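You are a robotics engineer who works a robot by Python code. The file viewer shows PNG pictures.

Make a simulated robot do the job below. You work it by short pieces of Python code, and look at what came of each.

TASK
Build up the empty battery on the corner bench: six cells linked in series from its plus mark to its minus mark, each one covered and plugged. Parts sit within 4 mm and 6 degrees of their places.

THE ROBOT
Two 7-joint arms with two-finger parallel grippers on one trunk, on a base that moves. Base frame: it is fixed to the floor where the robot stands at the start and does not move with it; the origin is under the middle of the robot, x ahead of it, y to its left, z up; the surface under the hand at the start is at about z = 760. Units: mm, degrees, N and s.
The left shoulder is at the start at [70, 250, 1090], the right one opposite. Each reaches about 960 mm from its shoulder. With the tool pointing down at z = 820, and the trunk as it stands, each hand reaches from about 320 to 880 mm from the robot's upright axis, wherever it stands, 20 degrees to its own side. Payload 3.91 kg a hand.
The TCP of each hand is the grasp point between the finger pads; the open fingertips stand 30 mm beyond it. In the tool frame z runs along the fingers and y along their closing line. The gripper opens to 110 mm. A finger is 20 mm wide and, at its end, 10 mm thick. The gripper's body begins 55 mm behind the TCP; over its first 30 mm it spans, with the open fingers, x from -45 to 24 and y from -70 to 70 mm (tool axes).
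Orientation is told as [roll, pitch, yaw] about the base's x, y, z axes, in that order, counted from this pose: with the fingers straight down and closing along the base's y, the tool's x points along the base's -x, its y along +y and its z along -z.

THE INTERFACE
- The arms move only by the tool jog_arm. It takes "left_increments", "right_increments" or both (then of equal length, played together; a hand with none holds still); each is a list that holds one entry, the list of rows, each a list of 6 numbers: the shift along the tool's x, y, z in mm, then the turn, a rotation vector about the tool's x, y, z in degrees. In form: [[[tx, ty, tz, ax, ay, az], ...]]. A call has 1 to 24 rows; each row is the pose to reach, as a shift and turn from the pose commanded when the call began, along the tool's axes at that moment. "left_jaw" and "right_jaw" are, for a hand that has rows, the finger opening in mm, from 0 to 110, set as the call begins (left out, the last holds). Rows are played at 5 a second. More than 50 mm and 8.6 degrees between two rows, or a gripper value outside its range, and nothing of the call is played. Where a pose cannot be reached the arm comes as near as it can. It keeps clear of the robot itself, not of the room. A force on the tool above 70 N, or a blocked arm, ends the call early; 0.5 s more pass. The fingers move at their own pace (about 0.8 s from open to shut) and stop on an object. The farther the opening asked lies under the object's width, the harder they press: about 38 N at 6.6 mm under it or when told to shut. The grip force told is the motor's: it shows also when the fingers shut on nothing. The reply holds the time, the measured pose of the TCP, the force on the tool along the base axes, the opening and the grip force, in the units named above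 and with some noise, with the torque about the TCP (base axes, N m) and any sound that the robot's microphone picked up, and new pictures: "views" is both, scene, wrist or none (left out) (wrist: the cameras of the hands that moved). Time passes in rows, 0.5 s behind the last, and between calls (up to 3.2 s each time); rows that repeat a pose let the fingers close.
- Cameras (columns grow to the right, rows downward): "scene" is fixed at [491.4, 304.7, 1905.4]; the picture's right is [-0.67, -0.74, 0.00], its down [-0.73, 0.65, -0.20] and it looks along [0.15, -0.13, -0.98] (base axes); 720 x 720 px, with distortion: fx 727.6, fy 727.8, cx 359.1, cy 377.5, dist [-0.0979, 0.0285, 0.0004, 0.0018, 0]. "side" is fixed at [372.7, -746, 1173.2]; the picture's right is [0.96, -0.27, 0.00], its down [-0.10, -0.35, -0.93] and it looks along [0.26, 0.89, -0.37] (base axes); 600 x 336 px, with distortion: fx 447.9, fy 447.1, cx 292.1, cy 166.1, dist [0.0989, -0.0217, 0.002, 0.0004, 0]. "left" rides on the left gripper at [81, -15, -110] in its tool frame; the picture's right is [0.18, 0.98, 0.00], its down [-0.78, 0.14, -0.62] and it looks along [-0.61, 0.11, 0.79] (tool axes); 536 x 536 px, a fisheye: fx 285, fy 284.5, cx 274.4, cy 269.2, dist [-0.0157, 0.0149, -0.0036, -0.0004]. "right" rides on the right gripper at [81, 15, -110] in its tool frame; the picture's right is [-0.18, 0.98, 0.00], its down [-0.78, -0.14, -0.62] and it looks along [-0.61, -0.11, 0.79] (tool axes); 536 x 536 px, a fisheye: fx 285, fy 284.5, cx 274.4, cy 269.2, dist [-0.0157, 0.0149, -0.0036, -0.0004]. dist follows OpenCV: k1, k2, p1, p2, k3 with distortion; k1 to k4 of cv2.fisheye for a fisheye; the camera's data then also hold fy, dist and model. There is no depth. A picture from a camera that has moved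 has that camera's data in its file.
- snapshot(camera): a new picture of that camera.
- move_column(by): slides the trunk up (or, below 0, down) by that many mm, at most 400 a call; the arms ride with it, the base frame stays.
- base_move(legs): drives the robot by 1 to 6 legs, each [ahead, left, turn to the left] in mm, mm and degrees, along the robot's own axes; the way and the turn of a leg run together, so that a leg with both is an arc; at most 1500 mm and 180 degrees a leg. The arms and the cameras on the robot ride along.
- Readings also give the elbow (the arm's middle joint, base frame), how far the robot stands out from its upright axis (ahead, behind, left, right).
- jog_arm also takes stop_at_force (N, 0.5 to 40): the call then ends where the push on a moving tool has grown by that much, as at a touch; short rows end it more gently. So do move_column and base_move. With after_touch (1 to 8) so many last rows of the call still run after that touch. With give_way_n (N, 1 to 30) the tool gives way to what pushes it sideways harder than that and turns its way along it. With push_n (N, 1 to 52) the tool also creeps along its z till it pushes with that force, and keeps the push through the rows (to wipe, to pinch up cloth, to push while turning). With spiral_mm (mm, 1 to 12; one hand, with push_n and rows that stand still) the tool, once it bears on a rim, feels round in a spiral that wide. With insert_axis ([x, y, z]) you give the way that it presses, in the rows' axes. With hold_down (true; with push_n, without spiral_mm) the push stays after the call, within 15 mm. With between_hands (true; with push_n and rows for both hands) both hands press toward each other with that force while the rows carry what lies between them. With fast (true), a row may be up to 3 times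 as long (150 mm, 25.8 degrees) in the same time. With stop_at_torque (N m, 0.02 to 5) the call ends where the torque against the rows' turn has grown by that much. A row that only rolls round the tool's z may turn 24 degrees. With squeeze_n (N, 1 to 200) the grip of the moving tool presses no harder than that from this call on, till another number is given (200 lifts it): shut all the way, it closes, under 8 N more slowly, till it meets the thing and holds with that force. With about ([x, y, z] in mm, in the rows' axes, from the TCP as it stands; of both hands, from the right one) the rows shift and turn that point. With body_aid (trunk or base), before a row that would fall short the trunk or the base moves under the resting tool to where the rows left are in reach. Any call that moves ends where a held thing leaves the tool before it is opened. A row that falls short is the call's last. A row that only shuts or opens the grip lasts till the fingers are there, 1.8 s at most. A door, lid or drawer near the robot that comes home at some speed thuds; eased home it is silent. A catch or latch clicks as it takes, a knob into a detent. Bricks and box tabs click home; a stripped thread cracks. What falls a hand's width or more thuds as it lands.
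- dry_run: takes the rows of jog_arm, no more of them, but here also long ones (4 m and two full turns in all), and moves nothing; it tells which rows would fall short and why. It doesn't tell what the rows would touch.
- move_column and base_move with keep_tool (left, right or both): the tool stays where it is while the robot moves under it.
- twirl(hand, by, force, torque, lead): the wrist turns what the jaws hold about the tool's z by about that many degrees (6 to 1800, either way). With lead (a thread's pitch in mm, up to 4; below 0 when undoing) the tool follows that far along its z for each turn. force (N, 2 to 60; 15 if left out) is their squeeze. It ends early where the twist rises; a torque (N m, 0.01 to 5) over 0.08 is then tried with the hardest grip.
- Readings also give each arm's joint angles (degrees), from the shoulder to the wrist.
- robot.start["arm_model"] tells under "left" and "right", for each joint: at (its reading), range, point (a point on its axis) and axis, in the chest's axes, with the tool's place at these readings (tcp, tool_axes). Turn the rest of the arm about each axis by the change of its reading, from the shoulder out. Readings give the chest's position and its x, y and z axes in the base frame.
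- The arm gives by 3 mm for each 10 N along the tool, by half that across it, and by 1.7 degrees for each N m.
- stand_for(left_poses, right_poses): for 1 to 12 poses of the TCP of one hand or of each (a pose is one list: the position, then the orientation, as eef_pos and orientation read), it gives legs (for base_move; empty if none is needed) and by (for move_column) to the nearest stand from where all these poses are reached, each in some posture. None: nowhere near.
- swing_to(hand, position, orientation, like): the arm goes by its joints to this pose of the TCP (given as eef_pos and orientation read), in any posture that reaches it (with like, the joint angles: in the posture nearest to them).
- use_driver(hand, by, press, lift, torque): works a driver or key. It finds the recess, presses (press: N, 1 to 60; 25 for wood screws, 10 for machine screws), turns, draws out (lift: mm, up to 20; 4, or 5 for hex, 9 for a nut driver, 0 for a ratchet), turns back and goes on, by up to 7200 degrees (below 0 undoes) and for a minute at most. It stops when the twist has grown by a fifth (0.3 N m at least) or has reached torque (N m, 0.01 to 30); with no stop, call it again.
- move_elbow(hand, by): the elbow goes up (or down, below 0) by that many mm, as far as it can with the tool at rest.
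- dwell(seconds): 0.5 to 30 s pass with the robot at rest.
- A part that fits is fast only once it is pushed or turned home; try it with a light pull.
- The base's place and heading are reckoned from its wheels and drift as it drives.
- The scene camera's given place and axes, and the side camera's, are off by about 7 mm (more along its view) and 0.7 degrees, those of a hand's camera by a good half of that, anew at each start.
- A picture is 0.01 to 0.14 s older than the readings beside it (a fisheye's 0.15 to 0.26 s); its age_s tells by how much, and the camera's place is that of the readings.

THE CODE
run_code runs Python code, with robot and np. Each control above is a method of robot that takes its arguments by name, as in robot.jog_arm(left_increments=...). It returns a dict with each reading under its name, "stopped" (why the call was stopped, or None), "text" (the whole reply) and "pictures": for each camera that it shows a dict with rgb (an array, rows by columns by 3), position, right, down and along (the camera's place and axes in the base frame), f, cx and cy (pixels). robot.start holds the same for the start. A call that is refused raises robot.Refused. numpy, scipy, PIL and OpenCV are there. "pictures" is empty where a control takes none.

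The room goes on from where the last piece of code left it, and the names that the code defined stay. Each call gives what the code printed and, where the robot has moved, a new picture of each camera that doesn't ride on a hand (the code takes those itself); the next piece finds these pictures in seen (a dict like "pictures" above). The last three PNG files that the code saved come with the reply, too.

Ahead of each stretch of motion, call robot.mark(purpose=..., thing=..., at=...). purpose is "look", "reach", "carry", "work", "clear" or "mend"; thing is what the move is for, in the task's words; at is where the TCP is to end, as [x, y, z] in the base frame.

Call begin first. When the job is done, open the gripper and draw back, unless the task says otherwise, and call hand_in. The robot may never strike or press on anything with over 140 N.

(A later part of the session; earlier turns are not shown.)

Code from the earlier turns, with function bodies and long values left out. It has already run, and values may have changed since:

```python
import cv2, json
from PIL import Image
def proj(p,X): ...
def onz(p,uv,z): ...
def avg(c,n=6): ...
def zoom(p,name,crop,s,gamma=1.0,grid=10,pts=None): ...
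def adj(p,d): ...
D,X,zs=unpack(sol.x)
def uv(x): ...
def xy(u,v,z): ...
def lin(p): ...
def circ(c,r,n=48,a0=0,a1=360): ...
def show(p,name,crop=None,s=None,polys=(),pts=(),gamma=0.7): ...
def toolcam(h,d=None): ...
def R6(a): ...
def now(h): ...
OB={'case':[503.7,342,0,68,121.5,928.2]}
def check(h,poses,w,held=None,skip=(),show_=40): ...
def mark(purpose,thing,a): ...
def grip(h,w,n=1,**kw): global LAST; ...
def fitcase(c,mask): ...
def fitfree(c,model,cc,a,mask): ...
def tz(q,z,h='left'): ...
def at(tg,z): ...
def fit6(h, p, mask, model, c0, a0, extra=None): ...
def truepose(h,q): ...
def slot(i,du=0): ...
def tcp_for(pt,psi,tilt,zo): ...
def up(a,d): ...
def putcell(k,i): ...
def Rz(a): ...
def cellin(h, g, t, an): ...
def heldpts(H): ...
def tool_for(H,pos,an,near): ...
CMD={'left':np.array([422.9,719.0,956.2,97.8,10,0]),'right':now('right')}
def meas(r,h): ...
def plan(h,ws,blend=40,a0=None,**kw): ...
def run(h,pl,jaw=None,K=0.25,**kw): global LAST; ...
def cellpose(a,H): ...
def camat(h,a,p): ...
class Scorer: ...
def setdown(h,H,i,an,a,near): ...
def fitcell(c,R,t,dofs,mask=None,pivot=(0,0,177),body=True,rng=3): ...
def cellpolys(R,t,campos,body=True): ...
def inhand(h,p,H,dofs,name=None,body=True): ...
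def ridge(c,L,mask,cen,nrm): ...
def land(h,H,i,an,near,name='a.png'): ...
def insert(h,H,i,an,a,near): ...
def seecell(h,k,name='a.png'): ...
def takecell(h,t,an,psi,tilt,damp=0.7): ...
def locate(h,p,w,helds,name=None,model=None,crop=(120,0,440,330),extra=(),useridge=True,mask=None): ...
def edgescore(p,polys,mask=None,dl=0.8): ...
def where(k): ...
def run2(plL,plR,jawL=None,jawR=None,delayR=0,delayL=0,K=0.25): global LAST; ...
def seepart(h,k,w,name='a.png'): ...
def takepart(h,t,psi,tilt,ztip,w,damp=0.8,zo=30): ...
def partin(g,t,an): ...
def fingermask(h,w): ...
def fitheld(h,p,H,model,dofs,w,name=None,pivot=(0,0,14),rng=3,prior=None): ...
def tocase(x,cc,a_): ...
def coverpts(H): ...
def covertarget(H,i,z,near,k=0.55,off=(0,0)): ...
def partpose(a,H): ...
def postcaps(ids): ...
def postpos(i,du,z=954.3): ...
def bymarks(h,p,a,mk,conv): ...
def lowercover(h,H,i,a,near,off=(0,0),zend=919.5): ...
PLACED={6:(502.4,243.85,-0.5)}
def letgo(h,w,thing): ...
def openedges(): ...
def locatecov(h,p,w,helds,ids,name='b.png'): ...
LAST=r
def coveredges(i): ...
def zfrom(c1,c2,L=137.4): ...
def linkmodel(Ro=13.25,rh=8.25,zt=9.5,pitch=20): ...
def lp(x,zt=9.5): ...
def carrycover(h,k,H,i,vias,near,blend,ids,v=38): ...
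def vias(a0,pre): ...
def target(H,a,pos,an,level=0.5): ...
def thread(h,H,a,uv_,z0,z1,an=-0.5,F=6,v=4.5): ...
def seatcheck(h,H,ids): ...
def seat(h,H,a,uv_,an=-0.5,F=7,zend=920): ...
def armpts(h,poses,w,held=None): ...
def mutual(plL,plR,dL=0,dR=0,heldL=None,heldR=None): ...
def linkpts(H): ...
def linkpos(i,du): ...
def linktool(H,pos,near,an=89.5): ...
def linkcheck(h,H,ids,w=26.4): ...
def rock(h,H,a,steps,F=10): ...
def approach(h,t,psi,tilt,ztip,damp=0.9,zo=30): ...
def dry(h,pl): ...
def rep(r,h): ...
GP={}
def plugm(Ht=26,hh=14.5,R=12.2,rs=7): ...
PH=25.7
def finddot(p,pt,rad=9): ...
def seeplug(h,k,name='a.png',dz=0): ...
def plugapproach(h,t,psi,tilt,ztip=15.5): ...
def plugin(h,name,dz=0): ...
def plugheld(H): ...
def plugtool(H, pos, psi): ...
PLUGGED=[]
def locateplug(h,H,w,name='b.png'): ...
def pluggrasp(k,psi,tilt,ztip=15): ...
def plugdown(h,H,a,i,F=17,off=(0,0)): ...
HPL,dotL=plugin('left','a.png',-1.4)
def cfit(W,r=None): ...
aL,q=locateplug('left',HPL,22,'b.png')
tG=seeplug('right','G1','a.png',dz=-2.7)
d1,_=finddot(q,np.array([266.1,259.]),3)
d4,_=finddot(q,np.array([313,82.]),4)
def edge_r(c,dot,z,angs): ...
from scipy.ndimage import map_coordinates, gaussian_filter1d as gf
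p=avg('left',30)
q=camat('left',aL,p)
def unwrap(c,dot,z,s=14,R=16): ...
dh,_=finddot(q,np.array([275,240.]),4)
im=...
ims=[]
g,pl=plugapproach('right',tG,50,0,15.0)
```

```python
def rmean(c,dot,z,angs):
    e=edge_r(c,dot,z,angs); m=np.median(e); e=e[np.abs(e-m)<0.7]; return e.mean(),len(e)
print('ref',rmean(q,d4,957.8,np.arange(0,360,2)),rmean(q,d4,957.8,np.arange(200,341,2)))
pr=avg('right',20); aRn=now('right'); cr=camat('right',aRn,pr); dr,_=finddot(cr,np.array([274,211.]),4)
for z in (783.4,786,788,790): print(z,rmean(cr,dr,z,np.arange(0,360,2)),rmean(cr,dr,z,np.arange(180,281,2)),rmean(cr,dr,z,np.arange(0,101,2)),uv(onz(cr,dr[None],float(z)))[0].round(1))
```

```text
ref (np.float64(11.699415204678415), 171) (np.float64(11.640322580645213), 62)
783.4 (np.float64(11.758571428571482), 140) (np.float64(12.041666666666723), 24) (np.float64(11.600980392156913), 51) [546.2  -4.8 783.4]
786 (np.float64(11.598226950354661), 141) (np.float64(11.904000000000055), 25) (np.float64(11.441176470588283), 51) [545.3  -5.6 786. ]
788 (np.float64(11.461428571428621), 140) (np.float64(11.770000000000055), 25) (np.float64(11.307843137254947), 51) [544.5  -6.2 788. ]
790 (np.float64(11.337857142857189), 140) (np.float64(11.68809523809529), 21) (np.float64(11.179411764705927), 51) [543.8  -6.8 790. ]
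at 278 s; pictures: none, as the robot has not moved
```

```python
h='right'; g,pl=plugapproach(h,tG,50,0,13.7); print(g,pl[1][-1])
mark('reach','plug',g)
r=run(h,pl,32,K=0)
pr=avg('right',20); aRn=now('right'); cr=camat('right',aRn,pr); dr,_=finddot(cr,proj(cr,xy(tG[0],tG[1],783.4))[0],8); print(dr)
for z in (781,783.4,786): print(z,rmean(cr,dr,z,np.arange(15,86,2)),rmean(cr,dr,z,np.arange(195,266,2)),uv(onz(cr,dr[None],float(z)))[0].round(1))
zoom(pr,'c.png',(225,195,315,285),9,0.7)
ps=avg('side',30); zoom(ps,'a.png',(255,65,315,125),16,0.8)
```

```text
[546.2  -4.8 804.1  50.    0.    0. ] [545.4  -2.8 799.7  49.8   0.    0. ]
right t 279.3 | at [546.4, -6.2, 804.8, 49.9, -0.3, -0.1] | F [-0.2 -0.1  0.2] open 31.9 grip 0.1 elbow [ 453. -346. 1108.] q [73, 23, -103, 97, -108, 73, -152]
    miss [0.5, -2.9, 4.5, 0.1, -0.4, -0.1]
[267.1 245.9]
781 (np.float64(11.831944444444499), 36) (np.float64(12.01363636363642), 22) [547.8  -5.2 781. ]
783.4 (np.float64(11.620833333333385), 36) (np.float64(11.780000000000054), 20) [546.5  -6.1 783.4]
786 (np.float64(11.38750000000005), 36) (np.float64(11.54000000000005), 20) [545.2  -7.1 786. ]
at 279 s; pictures: scene, side, c.png, a.png
```

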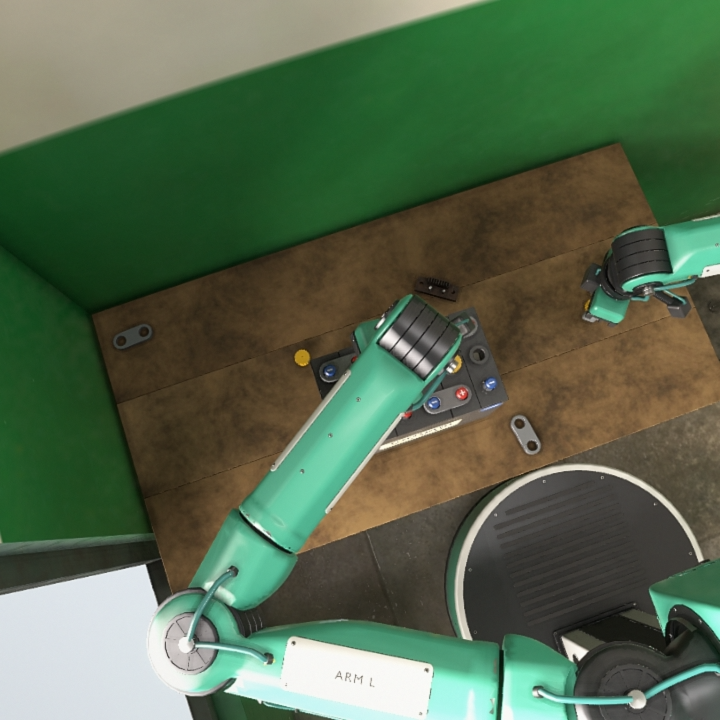

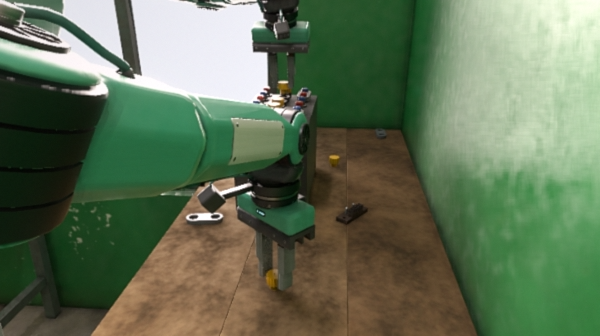

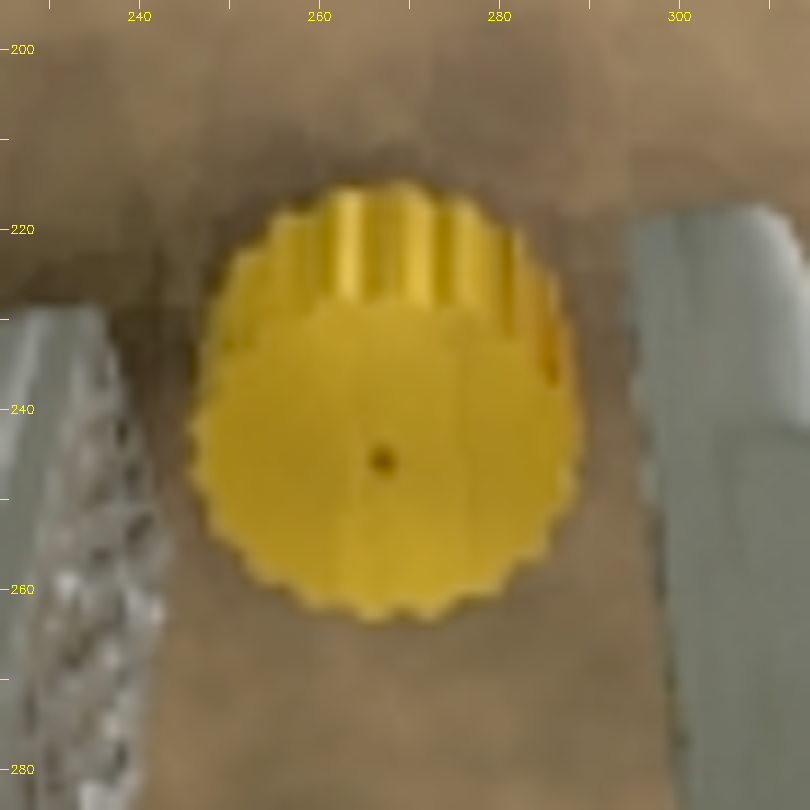

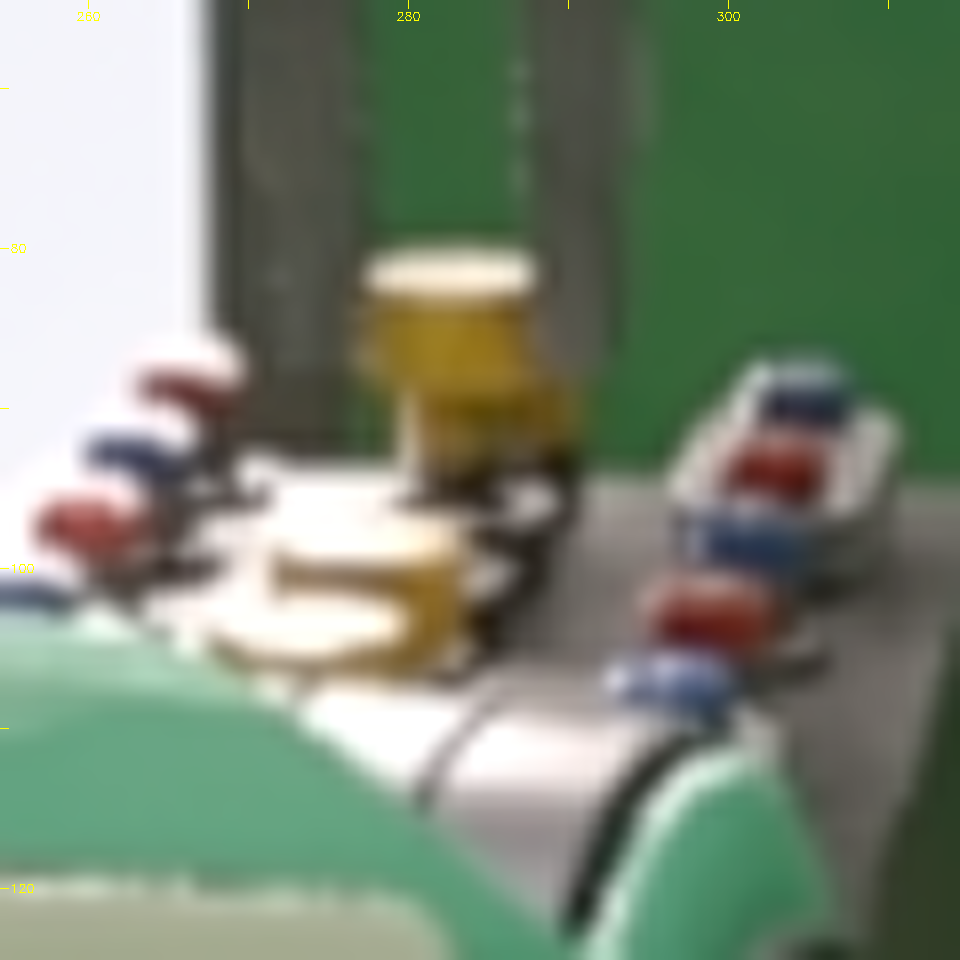

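```python
cs=adj(ps,D['side'])
print(proj(cs,np.array([xy(502.7,443.4,957.8),xy(501.9,323.7,957.8),xy(501.2,283.6,957.8),xy(503.1,404.9,975.3),xy(502.6,408.4,972)])).round(2))
b=ps['rgb'][...,2].astype(float)
sub=b[77:87,276:290]; w=np.clip(sub-90,0,None); print('held top',(w.sum(1)@np.arange(77,87))/w.sum(),(w.sum(0)@np.arange(276,290))/w.sum())
print(b[76:110,274].astype(int)); print(b[76:110,278].astype(int)); print(b[76:110,282].astype(int))
r=grip('right',0)
HPR,dR_=plugin('right','c.png',dz=-2.7)
```

```text
[[285.7  85.6]
 [276.9  98.5]
 [273.2 103.5]
 [283.3  81.2]
 [283.3  82.4]]
held top 81.61889425657542 282.86634460547504
[ 51  49  49  51  53  54  53  52  52  52  51  50  41  38  38  38  35  61 160 248 254 253 252 230 111  92 195 244 246 220 107 108 180 228]
[ 41  41  38  35  50 110 139  65  42  36  42  49  42  33  30  33  32  58 152 233 231 231 242 227 106  52 124 220 213 101  59 117 213 254]
[ 40  40  38  41  94 179 199 112  44  25  21  21  25  21  13  24  36  38  36  33  56 146 176 135  62  34  27  25  29  49  72  69 167 249]
right t 279.9 | at [545.8, -4.3, 804.2, 49.9, -0.4, -0.2] | F [ 0.1 -0.2 -0.8] open 21.7 grip 37.7 elbow [ 453. -346. 1108.] q [74, 23, -103, 97, -108, 73, -152]
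    ['right_mean force: [0.15, -0.17, -0.21]']
right plug origin in tool [-0.46, -0.69, 46.46] dot [266.2 246.8] 16.3
c.png crop (226, 198, 306, 278) s 10
at 280 s; pictures: scene, side, c.png
```

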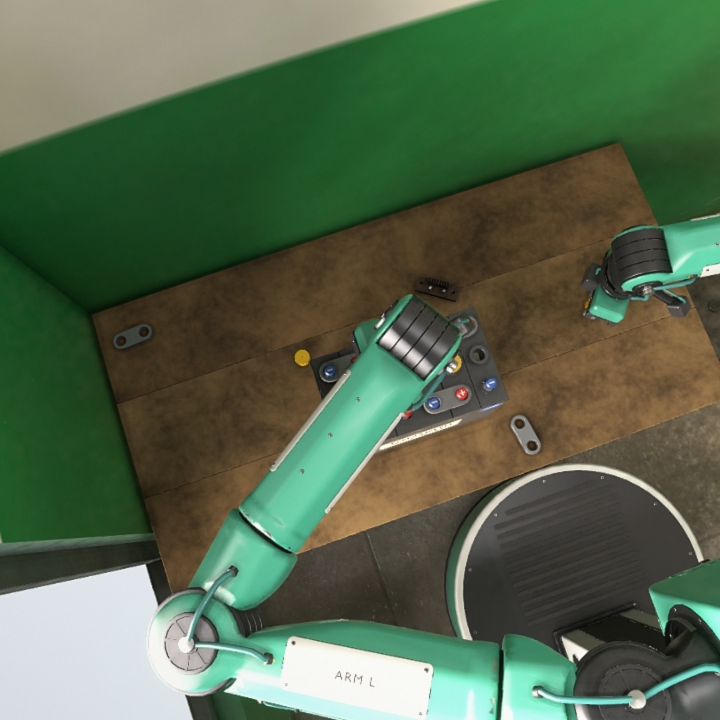

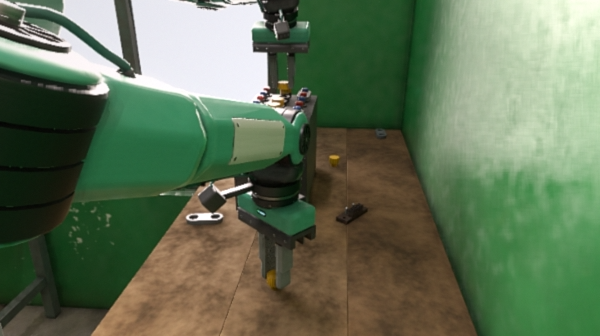

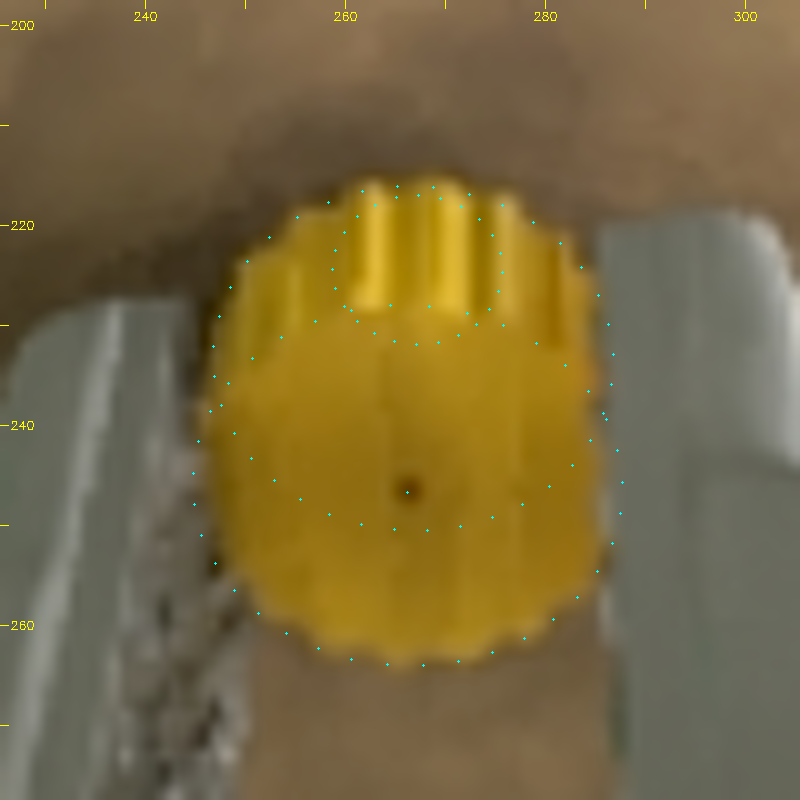

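```python
h='left'
cen=onz(q,dh[None],973.3)[0]; Rg=R6(aL); HPL=(HPL[0],(cen-HPL[0][:,2]@Rg.T*PH-xy(*aL[:3]))@Rg); print(HPL[1], aL[:3]+uv(Rg@HPL[1]))
t=plugtool(HPL,[502.3,403.5,932.3],90)
mark('work','plug',t)
r=plugdown(h,HPL,aL,2,F=17,off=(0,0))
aL,q=locateplug('left',HPL,22,'b.png')
```

```text
[ 5.9 -0.1 45.7] [502.7 407.1 947.6]
left t 282.1 | at [501.9, 397.3, 979.4, 89.9, 15.2, 0.1] | F [ 0.7 -0.4  1.6] open 22.2 grip 38.0 elbow [ 282.  644. 1153.] q [67, 64, -72, 123, -109, 105, -34]
    ['heard: snap', "stopped in row 7 (left hand): the force on the tool changed by as much as was asked; the commanded pose now lies on the row's line, as far along as the tool got"]
    miss [-0.1, -0.5, 9.7, 0.1, -0.2, 0.1]
true [503.36, 395.98, 977.56, 89.69, 15.24, -0.05] vs cmd [1.2, -1.2, 0.3, -0.1, -0.0, -0.0] scores [(-352, [1.2, -1.0, -0.7]), (-352, [1.2, -1.0, -0.7]), (-352, [1.2, -1.0, -0.7])]
b.png crop (120, 0, 440, 330) s 4
dot [275.  240.1] was [275.  240.1]
plug foot at [503.46, 402.32, 931.92] up [ 0.1 -0.2]
at 282 s; pictures: scene, side, b.png
```

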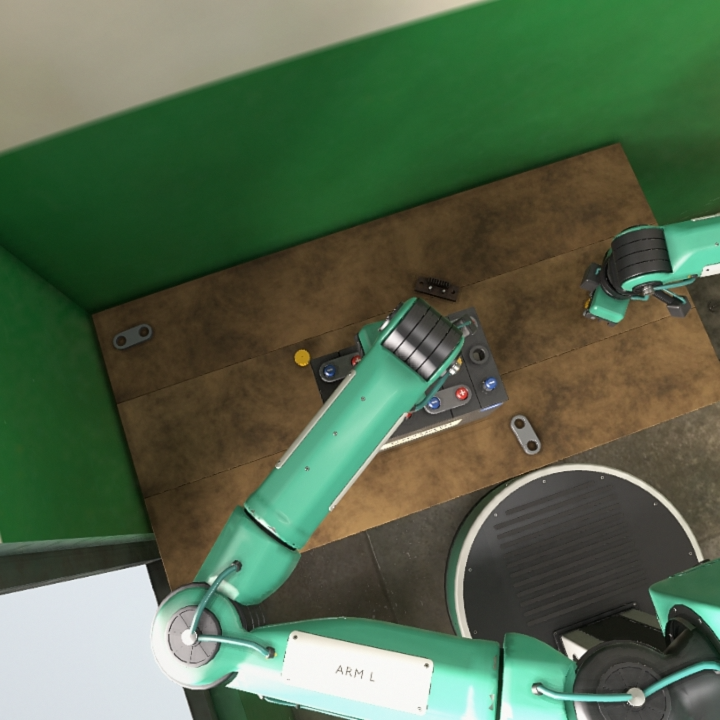

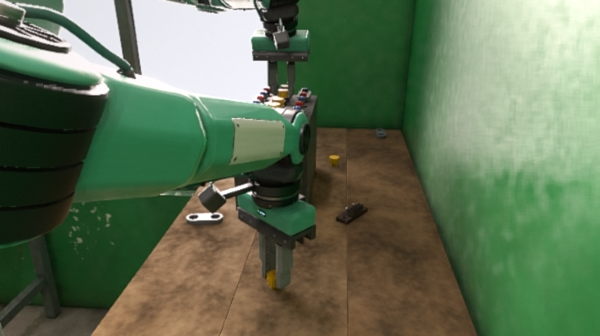

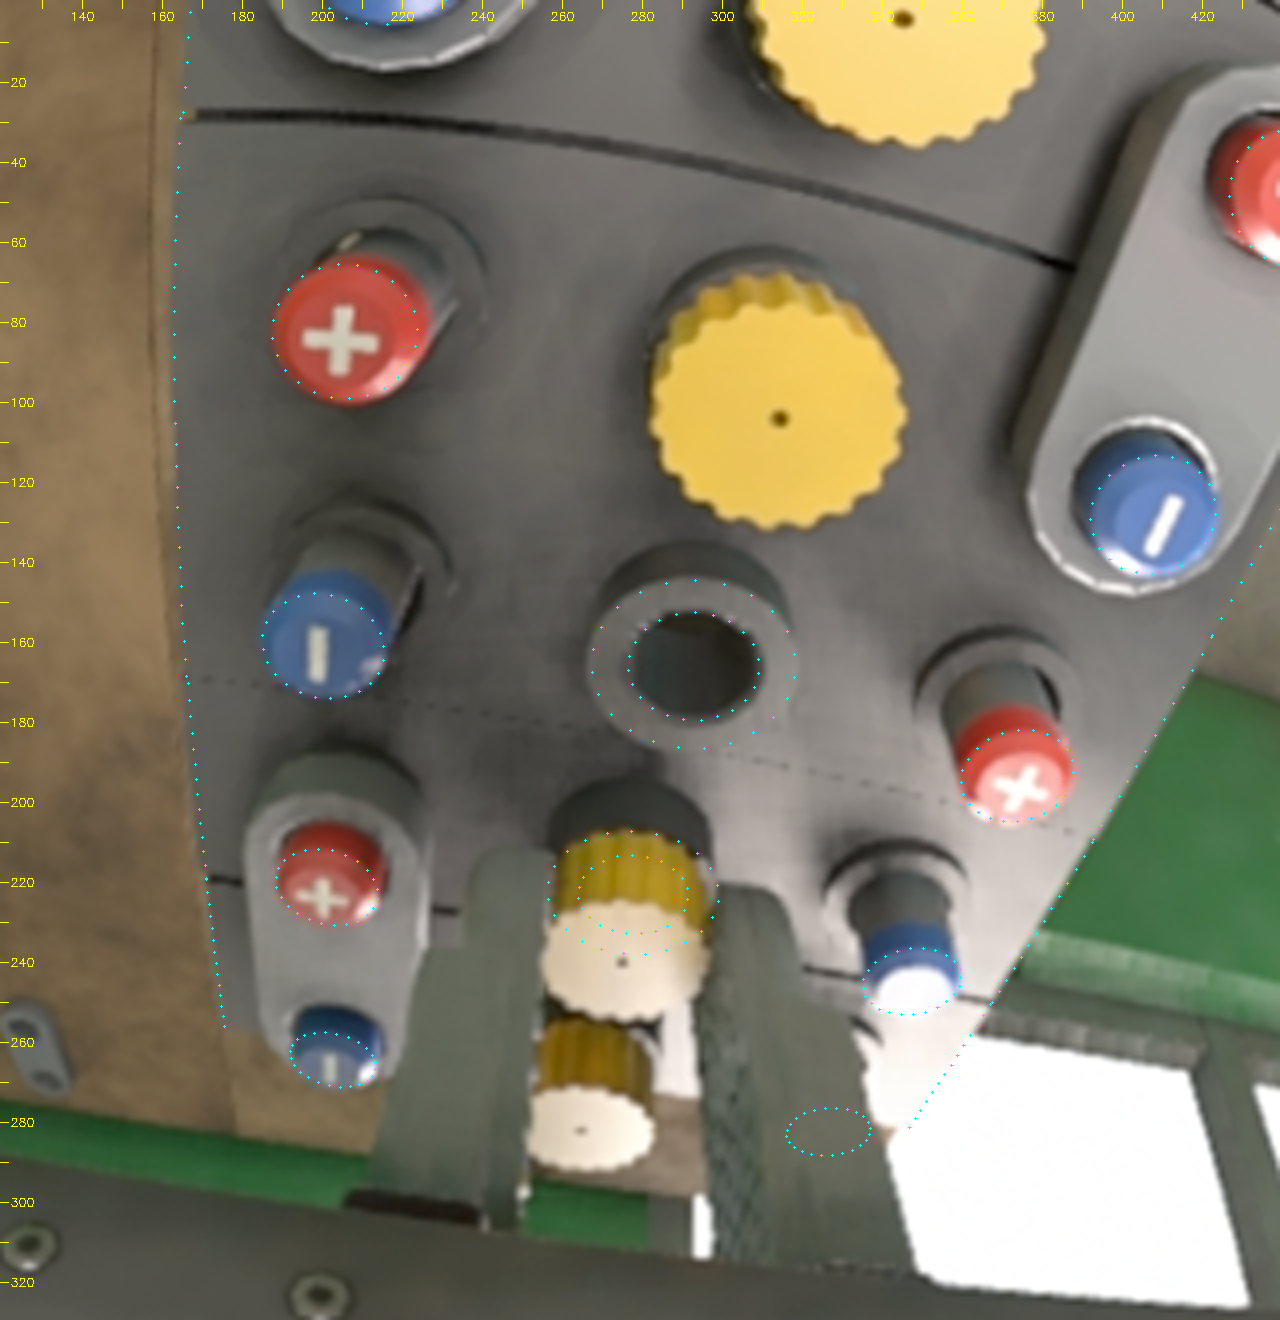

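```python
PLUGGED.append(2); OB['pl2']=np.array([502.6,403.0,0,12,12,958.5]); PLACED[2]=(502.6,403.0,-0.4); CMD['left']=aL.copy()
d4_,s_=finddot(seen['scene'],proj(adj(seen['scene'],D['scene']),xy(*GP['G4'],785))[0],4); print(uv(onz(adj(seen['scene'],D['scene']),d4_[None],785.)),s_)
for psi,tilt in [(180,15),(180,20),(165,20),(200,15),(200,10),(215,10),(215,15)]:
    g=pluggrasp('G4',psi,tilt,15); print(psi,tilt,g.round(0)); 
    pl=plan('left',[up(aL,38),np.r_[g[0]+5,g[1]+5,1020,psi*0.7+27,tilt,0],np.r_[g[0]+3,g[1]+3,930,psi,tilt,0],g],blend=[22,70,50],a0=aL)
    check('left',pl[1],32,skip=('Fp','pl2'),show_=30)
```

```text
[[613.7 475.2 785. ]] 6.5026245
180 15 [621. 472. 804. 180.  15.   0.]
left 18 rows; ik err 0.0 q end [  55.   50.  -69.   73. -104.   92.   21.] j4 73..122 j6 max 112 j7 -35..24 elbow [ 329.  588. 1073.]
  near: {'fing/lk12': 9, 'fing/table': 12, 'fing/pl1': 18, 'body/case': 21, 'fing/Ep': 22, 'fing/case': 22, 'fing/Dp': 23}
180 20 [623. 472. 804. 180.  20.   0.]
left 18 rows; ik err 0.0 q end [  57.   47.  -71.   68. -101.   95.   19.] j4 68..122 j6 max 115 j7 -35..22 elbow [ 345.  576. 1074.]
  near: {'fing/lk12': 9, 'fing/table': 12, 'fing/pl1': 18, 'cam/back': 21, 'fing/Ep': 22, 'fing/case': 22, 'fing/Dp': 23, 'body/case': 28}
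165 20 [623. 470. 804. 165.  20.   0.]
left 16 rows; ik err 0.0 q end [  58.   47.  -72.   70. -106.   97.    7.] j4 70..122 j6 max 115 j7 -35..10 elbow [ 347.  573. 1073.]
  near: {'fing/lk12': 10, 'fing/table': 12, 'fing/pl1': 18, 'body/case': 21, 'fing/Ep': 22, 'fing/case': 22, 'cam/back': 23, 'fing/Dp': 23, 'fore/Dp': 23, 'fore/lk12': 27}
200 15 [621. 474. 804. 200.  15.   0.]
left 21 rows; ik err 0.0 q end [  54.   51.  -67.   73. -100.   90.   38.] j4 73..122 j6 max 113 j7 -35..41 elbow [ 321.  594. 1071.]
  near: {'fing/lk12': 9, 'fing/table': 12, 'fing/pl1': 18, 'body/case': 21, 'fing/Ep': 22, 'fing/case': 22, 'fing/Dp': 23}
200 10 [619. 474. 805. 200.  10.   0.]
left 21 rows; ik err 0.0 q end [  53.   53.  -67.   78. -102.   85.   41.] j4 78..122 j6 max 110 j7 -35..44 elbow [ 309.  604. 1075.]
  near: {'fing/lk12': 9, 'fing/table': 13, 'body/case': 14, 'fing/pl1': 18, 'fing/Ep': 22, 'fing/case': 22, 'fing/Dp': 23, 'body/lk12': 28}
215 10 [619. 475. 805. 215.  10.   0.]
left 22 rows; ik err 0.0 q end [  52.   54.  -66.   78. -101.   84.   55.] j4 78..122 j6 max 110 j7 -35..58 elbow [ 303.  608. 1075.]
  near: {'fing/lk12': 10, 'body/case': 10, 'fing/table': 13, 'fing/pl1': 18, 'fing/Ep': 22, 'fing/case': 22, 'fing/Dp': 23, 'body/lk12': 25, 'wrist/case': 29}
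215 15 [620. 476. 804. 215.  15.   0.]
left 22 rows; ik err 0.0 q end [ 53.  52. -66.  73. -97.  87.  52.] j4 73..122 j6 max 113 j7 -35..55 elbow [ 313.  600. 1071.]
  near: {'fing/lk12': 10, 'fing/table': 12, 'body/case': 18, 'fing/pl1': 18, 'fing/Ep': 22, 'fing/case': 22, 'fing/Dp': 23}
at 282 s; pictures: none, as the robot has not moved
```

```python
GP['G4']=np.array([614.4,473.7])
gL=pluggrasp('G4',180,15,15); preL=up(gL,42)
plL=plan('left',[up(aL,38),np.r_[gL[0]+3,gL[1]+3,1022,155,15,0],np.r_[gL[0]+2,gL[1]+2,930,180,15,0],preL],blend=[22,70,40],a0=aL)
plL=(plL[0],np.r_[aL[None],plL[1]])
check('left',plL[1],32,skip=('Fp','pl2'),show_=30); dry('left',plL)
aR=now('right'); a0=CMD['right'].copy(); print(a0,aR)
tR=plugtool(HPR,[501.9,243.5,949],65); print(tR)
plR=plan('right',[up(a0,60),np.r_[535,70,1000,55,0,0],up(tR,30),tR],blend=[30,110,24],ramp=3.5)
check('right',plR[1],22,held=plugheld(HPR)[0],skip=('Ap',),show_=30); dry('right',plR)
mutual(plL,plR,0,0,None,plugheld(HPR)[0]); print(plL[1].round(0)); print(plR[1].round(0))
```

```text
left 18 rows; ik err 0.0 q end [  58.   52.  -68.   77. -102.   96.   23.] j4 77..122 j6 max 113 j7 -35..24 elbow [ 326.  598. 1089.]
  near: {'fing/lk12': 3, 'fing/case': 13, 'fing/pl1': 18, 'fing/Ep': 20, 'body/case': 20, 'fing/Dp': 22}
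dry: every row is in reach
[545.4  -2.8 799.7  49.8   0.    0. ] [545.9  -4.4 804.3  49.9  -0.4  -0.2]
[501.4 243.6 995.5  65.   -0.4  -0.2]
right 14 rows; ik err 0.0 q end [  87.   -9.  -93.   82.  -92.   88. -154.] j4 82..102 j6 max 89 j7 -154..-149 elbow [ 488. -125. 1202.]
  near: {'held/table': -1, 'fing/pl5': 13, 'fing/table': 15, 'held/pl5': 16, 'held/case': 16, 'fing/Cp': 18, 'held/Cp': 21, 'fing/lk56': 21, 'held/lk56': 23, 'fing/lk45': 26}
dry: every row is in reach
between arms [216, 211, 203, 190, 176, 170, 166, 160, 140, 124, 120, 133, 148, 158, 165, 171, 170, 170, 170]
[[ 503.  396.  978.   90.   15.   -0.]
 [ 503.  396.  986.   90.   15.   -0.]
 [ 508.  399. 1010.   92.   15.   -0.]
 [ 521.  408. 1017.  100.   15.   -0.]
 [ 536.  418. 1017.  107.   15.   -0.]
 [ 551.  428. 1018.  115.   15.   -0.]
 [ 565.  437. 1019.  123.   15.   -0.]
 [ 579.  447. 1019.  131.   15.   -0.]
 [ 593.  456. 1017.  139.   15.   -0.]
 [ 605.  464. 1013.  147.   15.   -0.]
 [ 615.  471. 1004.  155.   15.   -0.]
 [ 622.  475.  990.  163.   15.   -0.]
 [ 623.  476.  964.  171.   15.    0.]
 [ 622.  475.  924.  178.   15.    0.]
 [ 622.  475.  882.  180.   15.    0.]
 [ 621.  474.  855.  180.   15.    0.]
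 [ 621.  474.  847.  180.   15.    0.]
 [ 621.  474.  846.  180.   15.    0.]]
[[ 545.   -3.  806.   50.    0.    0.]
 [ 545.   -3.  824.   50.    0.    0.]
 [ 545.   -0.  854.   50.    0.    0.]
 [ 543.   14.  892.   51.    0.    0.]
 [ 540.   34.  930.   52.    0.    0.]
 [ 536.   58.  964.   54.   -0.   -0.]
 [ 531.   90.  990.   56.   -0.   -0.]
 [ 524.  129. 1007.   58.   -0.   -0.]
 [ 516.  170. 1015.   61.   -0.   -0.]
 [ 508.  209. 1020.   63.   -0.   -0.]
 [ 502.  238. 1018.   65.   -0.   -0.]
 [ 501.  244. 1002.   65.   -0.   -0.]
 [ 501.  244.  996.   65.   -0.   -0.]
 [ 501.  244.  995.   65.   -0.   -0.]]
at 282 s; pictures: scene, side
```

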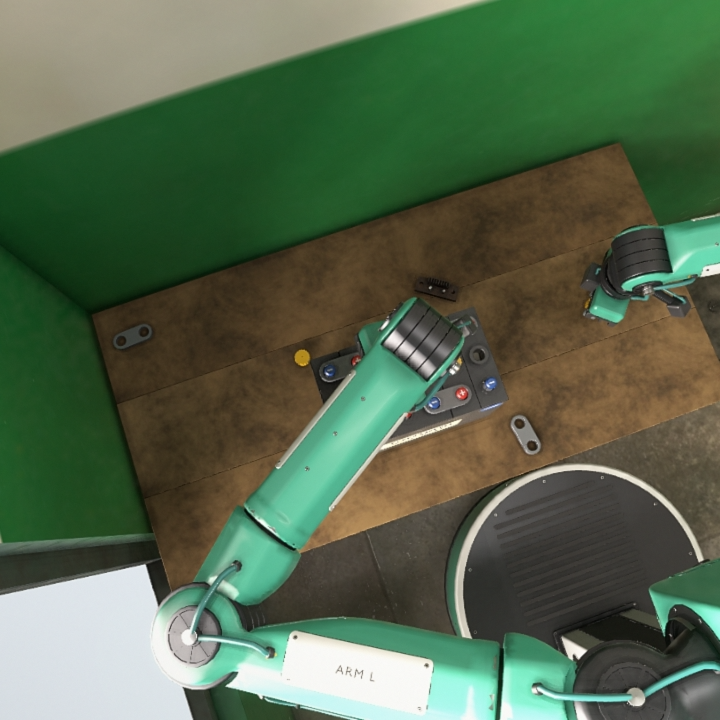

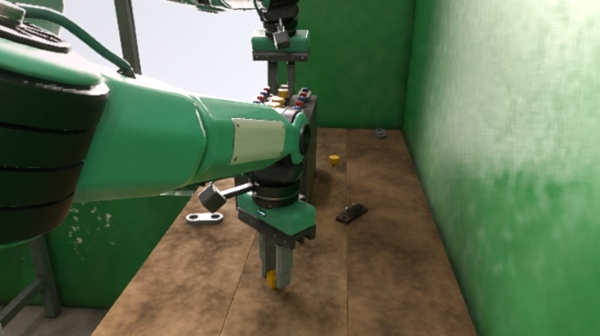

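```python
mark('carry','plug',tR)
r=run2(plL,plR,32,None,delayL=1)
aR,q=locateplug('right',HPR,22,'b.png')
p=avg('right',20); q=camat('right',aR,p); dh,_=finddot(q,proj(toolcam('right'),HPR[1]+HPR[0]@[0,0,PH])[0],4)
zt=aR[2]+uv(R6(aR)@(HPR[1]+HPR[0]@[0,0,PH]))[2]
for z in (zt-2,zt,zt+2): print(round(z,1),rmean(q,dh,z,np.arange(30,101,2)),rmean(q,dh,z,np.arange(210,281,2)),uv(onz(q,dh[None],float(z)))[0].round(1))
x0,y0=int(dh[0])-35,int(dh[1])-65; zoom(p,'c.png',(x0,y0,x0+70,y0+90),10,0.6)
tG=seeplug('left','G4','a.png',dz=-2.7)
```

```text
left t 286.2 | at [618.0, 473.9, 847.1, 180.2, 14.9, -0.4] | F [ 0.4 -0.2  0.3] open 32.2 grip 0.1 elbow [ 329.  606. 1123.] q [66, 54, -81, 79, -95, 90, 25]
    miss [-2.5, -1.2, -0.0, 0.2, -0.1, -0.4]
right t 286.2 | at [503.0, 243.7, 1000.5, 65.3, -0.8, -0.6] | F [-0.9 -0.1 -0.2] open 21.7 grip 38.2 elbow [ 490. -126. 1205.] q [88, -8, -92, 83, -91, 88, -154]
    miss [2.0, -0.6, 3.8, 0.3, -0.5, -0.4]
true [503.06, 244.02, 996.49, 65.23, -0.87, -0.52] vs cmd [1.2, 0.6, 0.1, 0.1, -0.3, -0.2] scores [(-196, [0.4, 0.8, -1.3]), (-196, [0.4, 0.8, -1.3]), (-196, [0.4, 0.8, -1.4])]
b.png crop (120, 0, 440, 330) s 4
dot [266.9 246.2] was [266.2 246.8]
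plug foot at [503.2, 243.68, 950.02] up [0.5 0.3]
973.7 (np.float64(12.08333333333339), 33) (np.float64(11.802941176470641), 17) [503.7 244.7 973.7]
975.7 (np.float64(11.896969696969753), 33) (np.float64(11.861111111111164), 9) [502.9 243.7 975.7]
977.7 (np.float64(11.719696969697024), 33) (np.float64(11.678571428571482), 7) [502.1 242.7 977.7]
G4 at [613.12, 472.31, 783.4] map [614.4 473.7] dot [280.1 190.8] 25.9 now-cmd [-2.1, 0.5, 0.7, 0.1, -0.1, -0.3]
a.png crop (240, 145, 320, 225) s 10
at 286 s; pictures: scene, side, b.png, c.png, a.png
```

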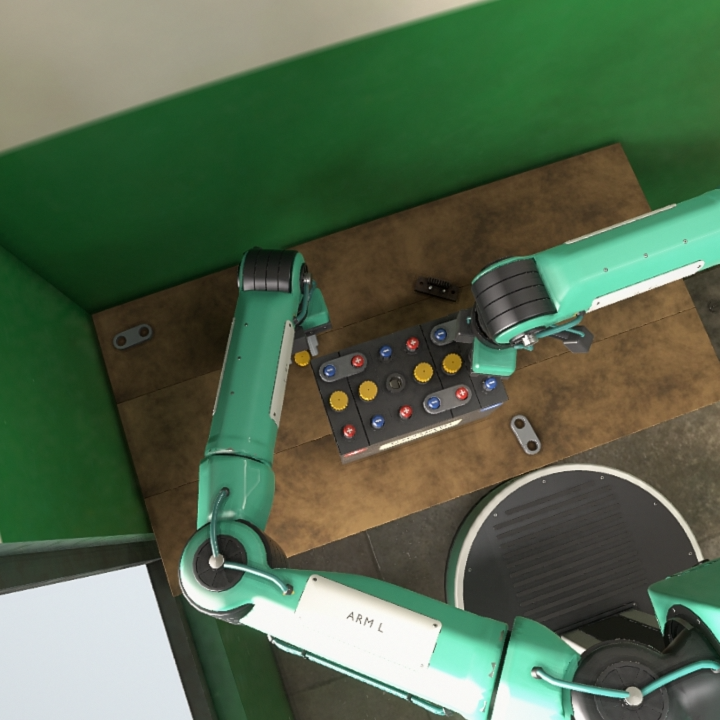

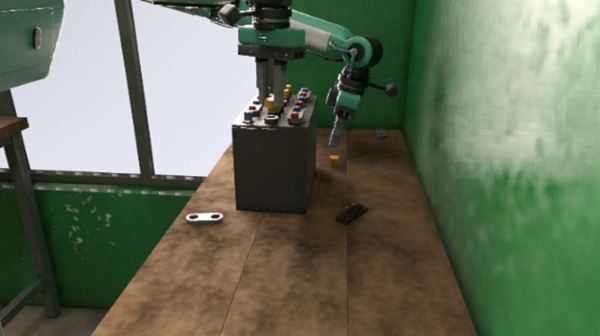

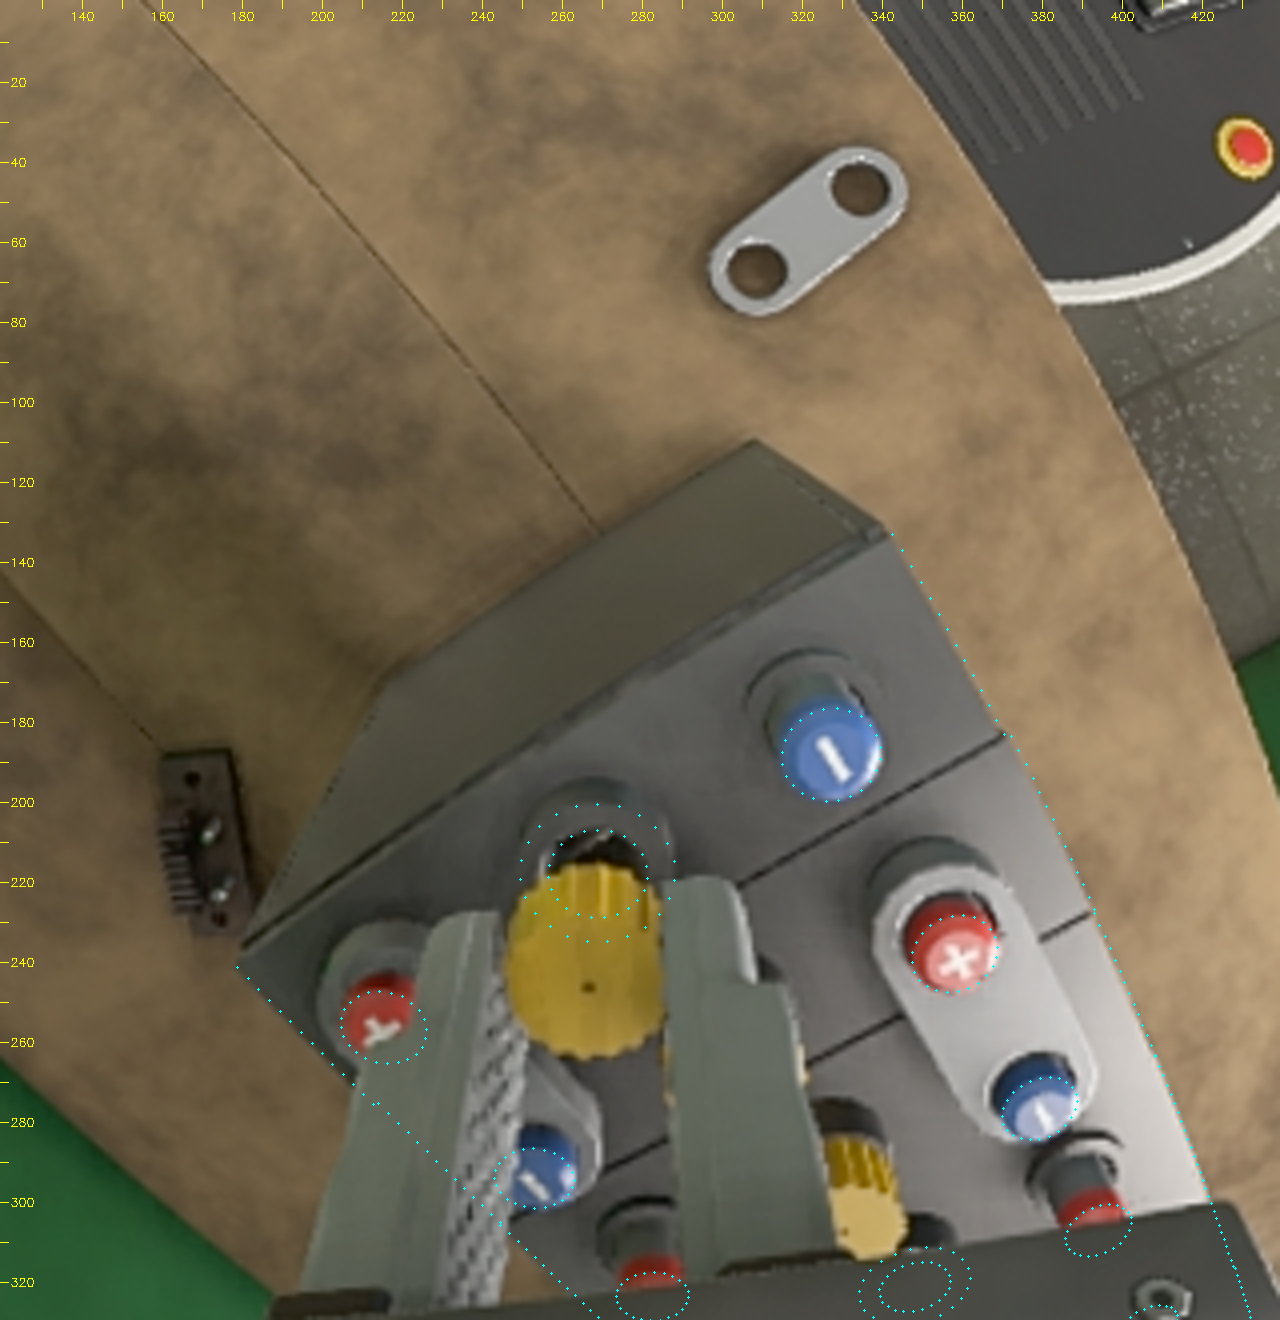

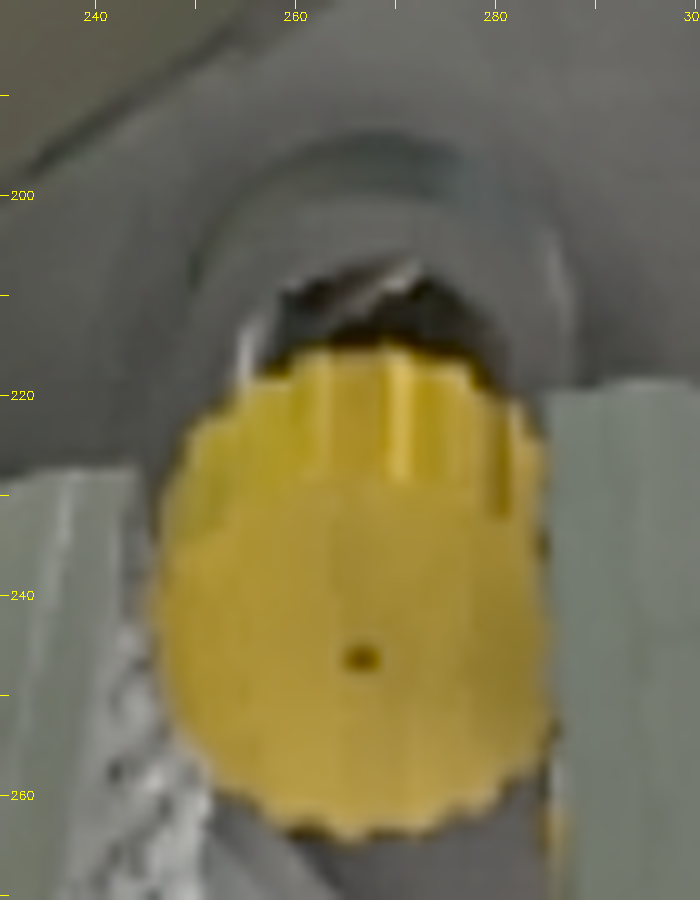

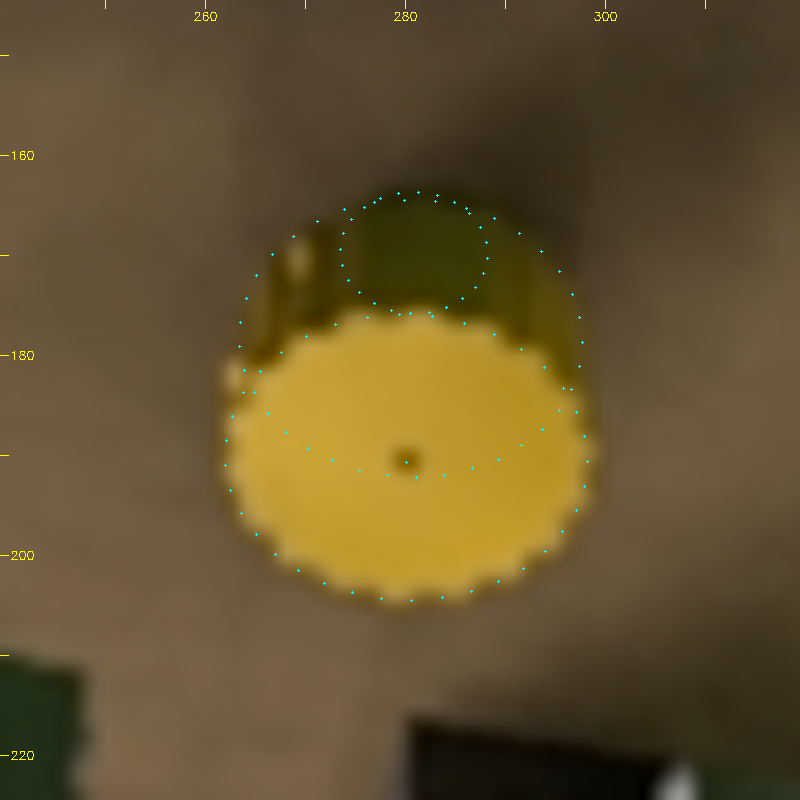

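```python
h='right'
mark('work','plug',plugtool(HPR,[501.9,243.5,932.2],65))
r=plugdown(h,HPR,aR,6,F=17,off=(0,-0.3))
aR,q=locateplug('right',HPR,22,'b.png')
pl_=avg('left',20); aLn=now('left'); cl=camat('left',aLn,pl_); dl,_=finddot(cl,np.array([280,191.]),4)
for z in (781,783.4,786): print(z,rmean(cl,dl,z,np.arange(0,360,2)),uv(onz(cl,dl[None],float(z)))[0].round(1))
print(aLn,CMD['left'])
```

```text
right t 287.9 | at [501.9, 242.5, 979.3, 65.3, -0.5, -0.3] | F [ 0.7  0.1 16.7] open 21.7 grip 37.6 elbow [ 487. -126. 1196.] q [86, -8, -94, 83, -93, 87, -154]
    ['heard: snap']
    miss [-0.1, -1.4, 8.6, 0.1, 0.4, 0.2]
true [502.5, 243.72, 977.39, 65.34, -0.77, -0.46] vs cmd [0.7, 0.2, 0.4, 0.1, 0.1, 0.1] scores [(-120, [0.8, 0.9, -0.6]), (-120, [0.8, 0.9, -0.6]), (-103, [0.9, 1.9, 2.1])]
b.png crop (120, 0, 440, 330) s 4
dot [266.9 246.2] was [266.2 246.8]
plug foot at [502.73, 243.44, 930.93] up [0.4 0.2]
781 (np.float64(11.92055555555561), 180) [611.7 471.9 781. ]
783.4 (np.float64(11.732777777777832), 180) [613.5 472.2 783.4]
786 (np.float64(11.529166666666717), 180) [615.4 472.5 786. ]
[617.8 472.9 847.1 180.2  14.9  -0.4] [620.1 473.4 846.4 180.   15.   -0.1]
at 288 s; pictures: scene, side, b.png
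```

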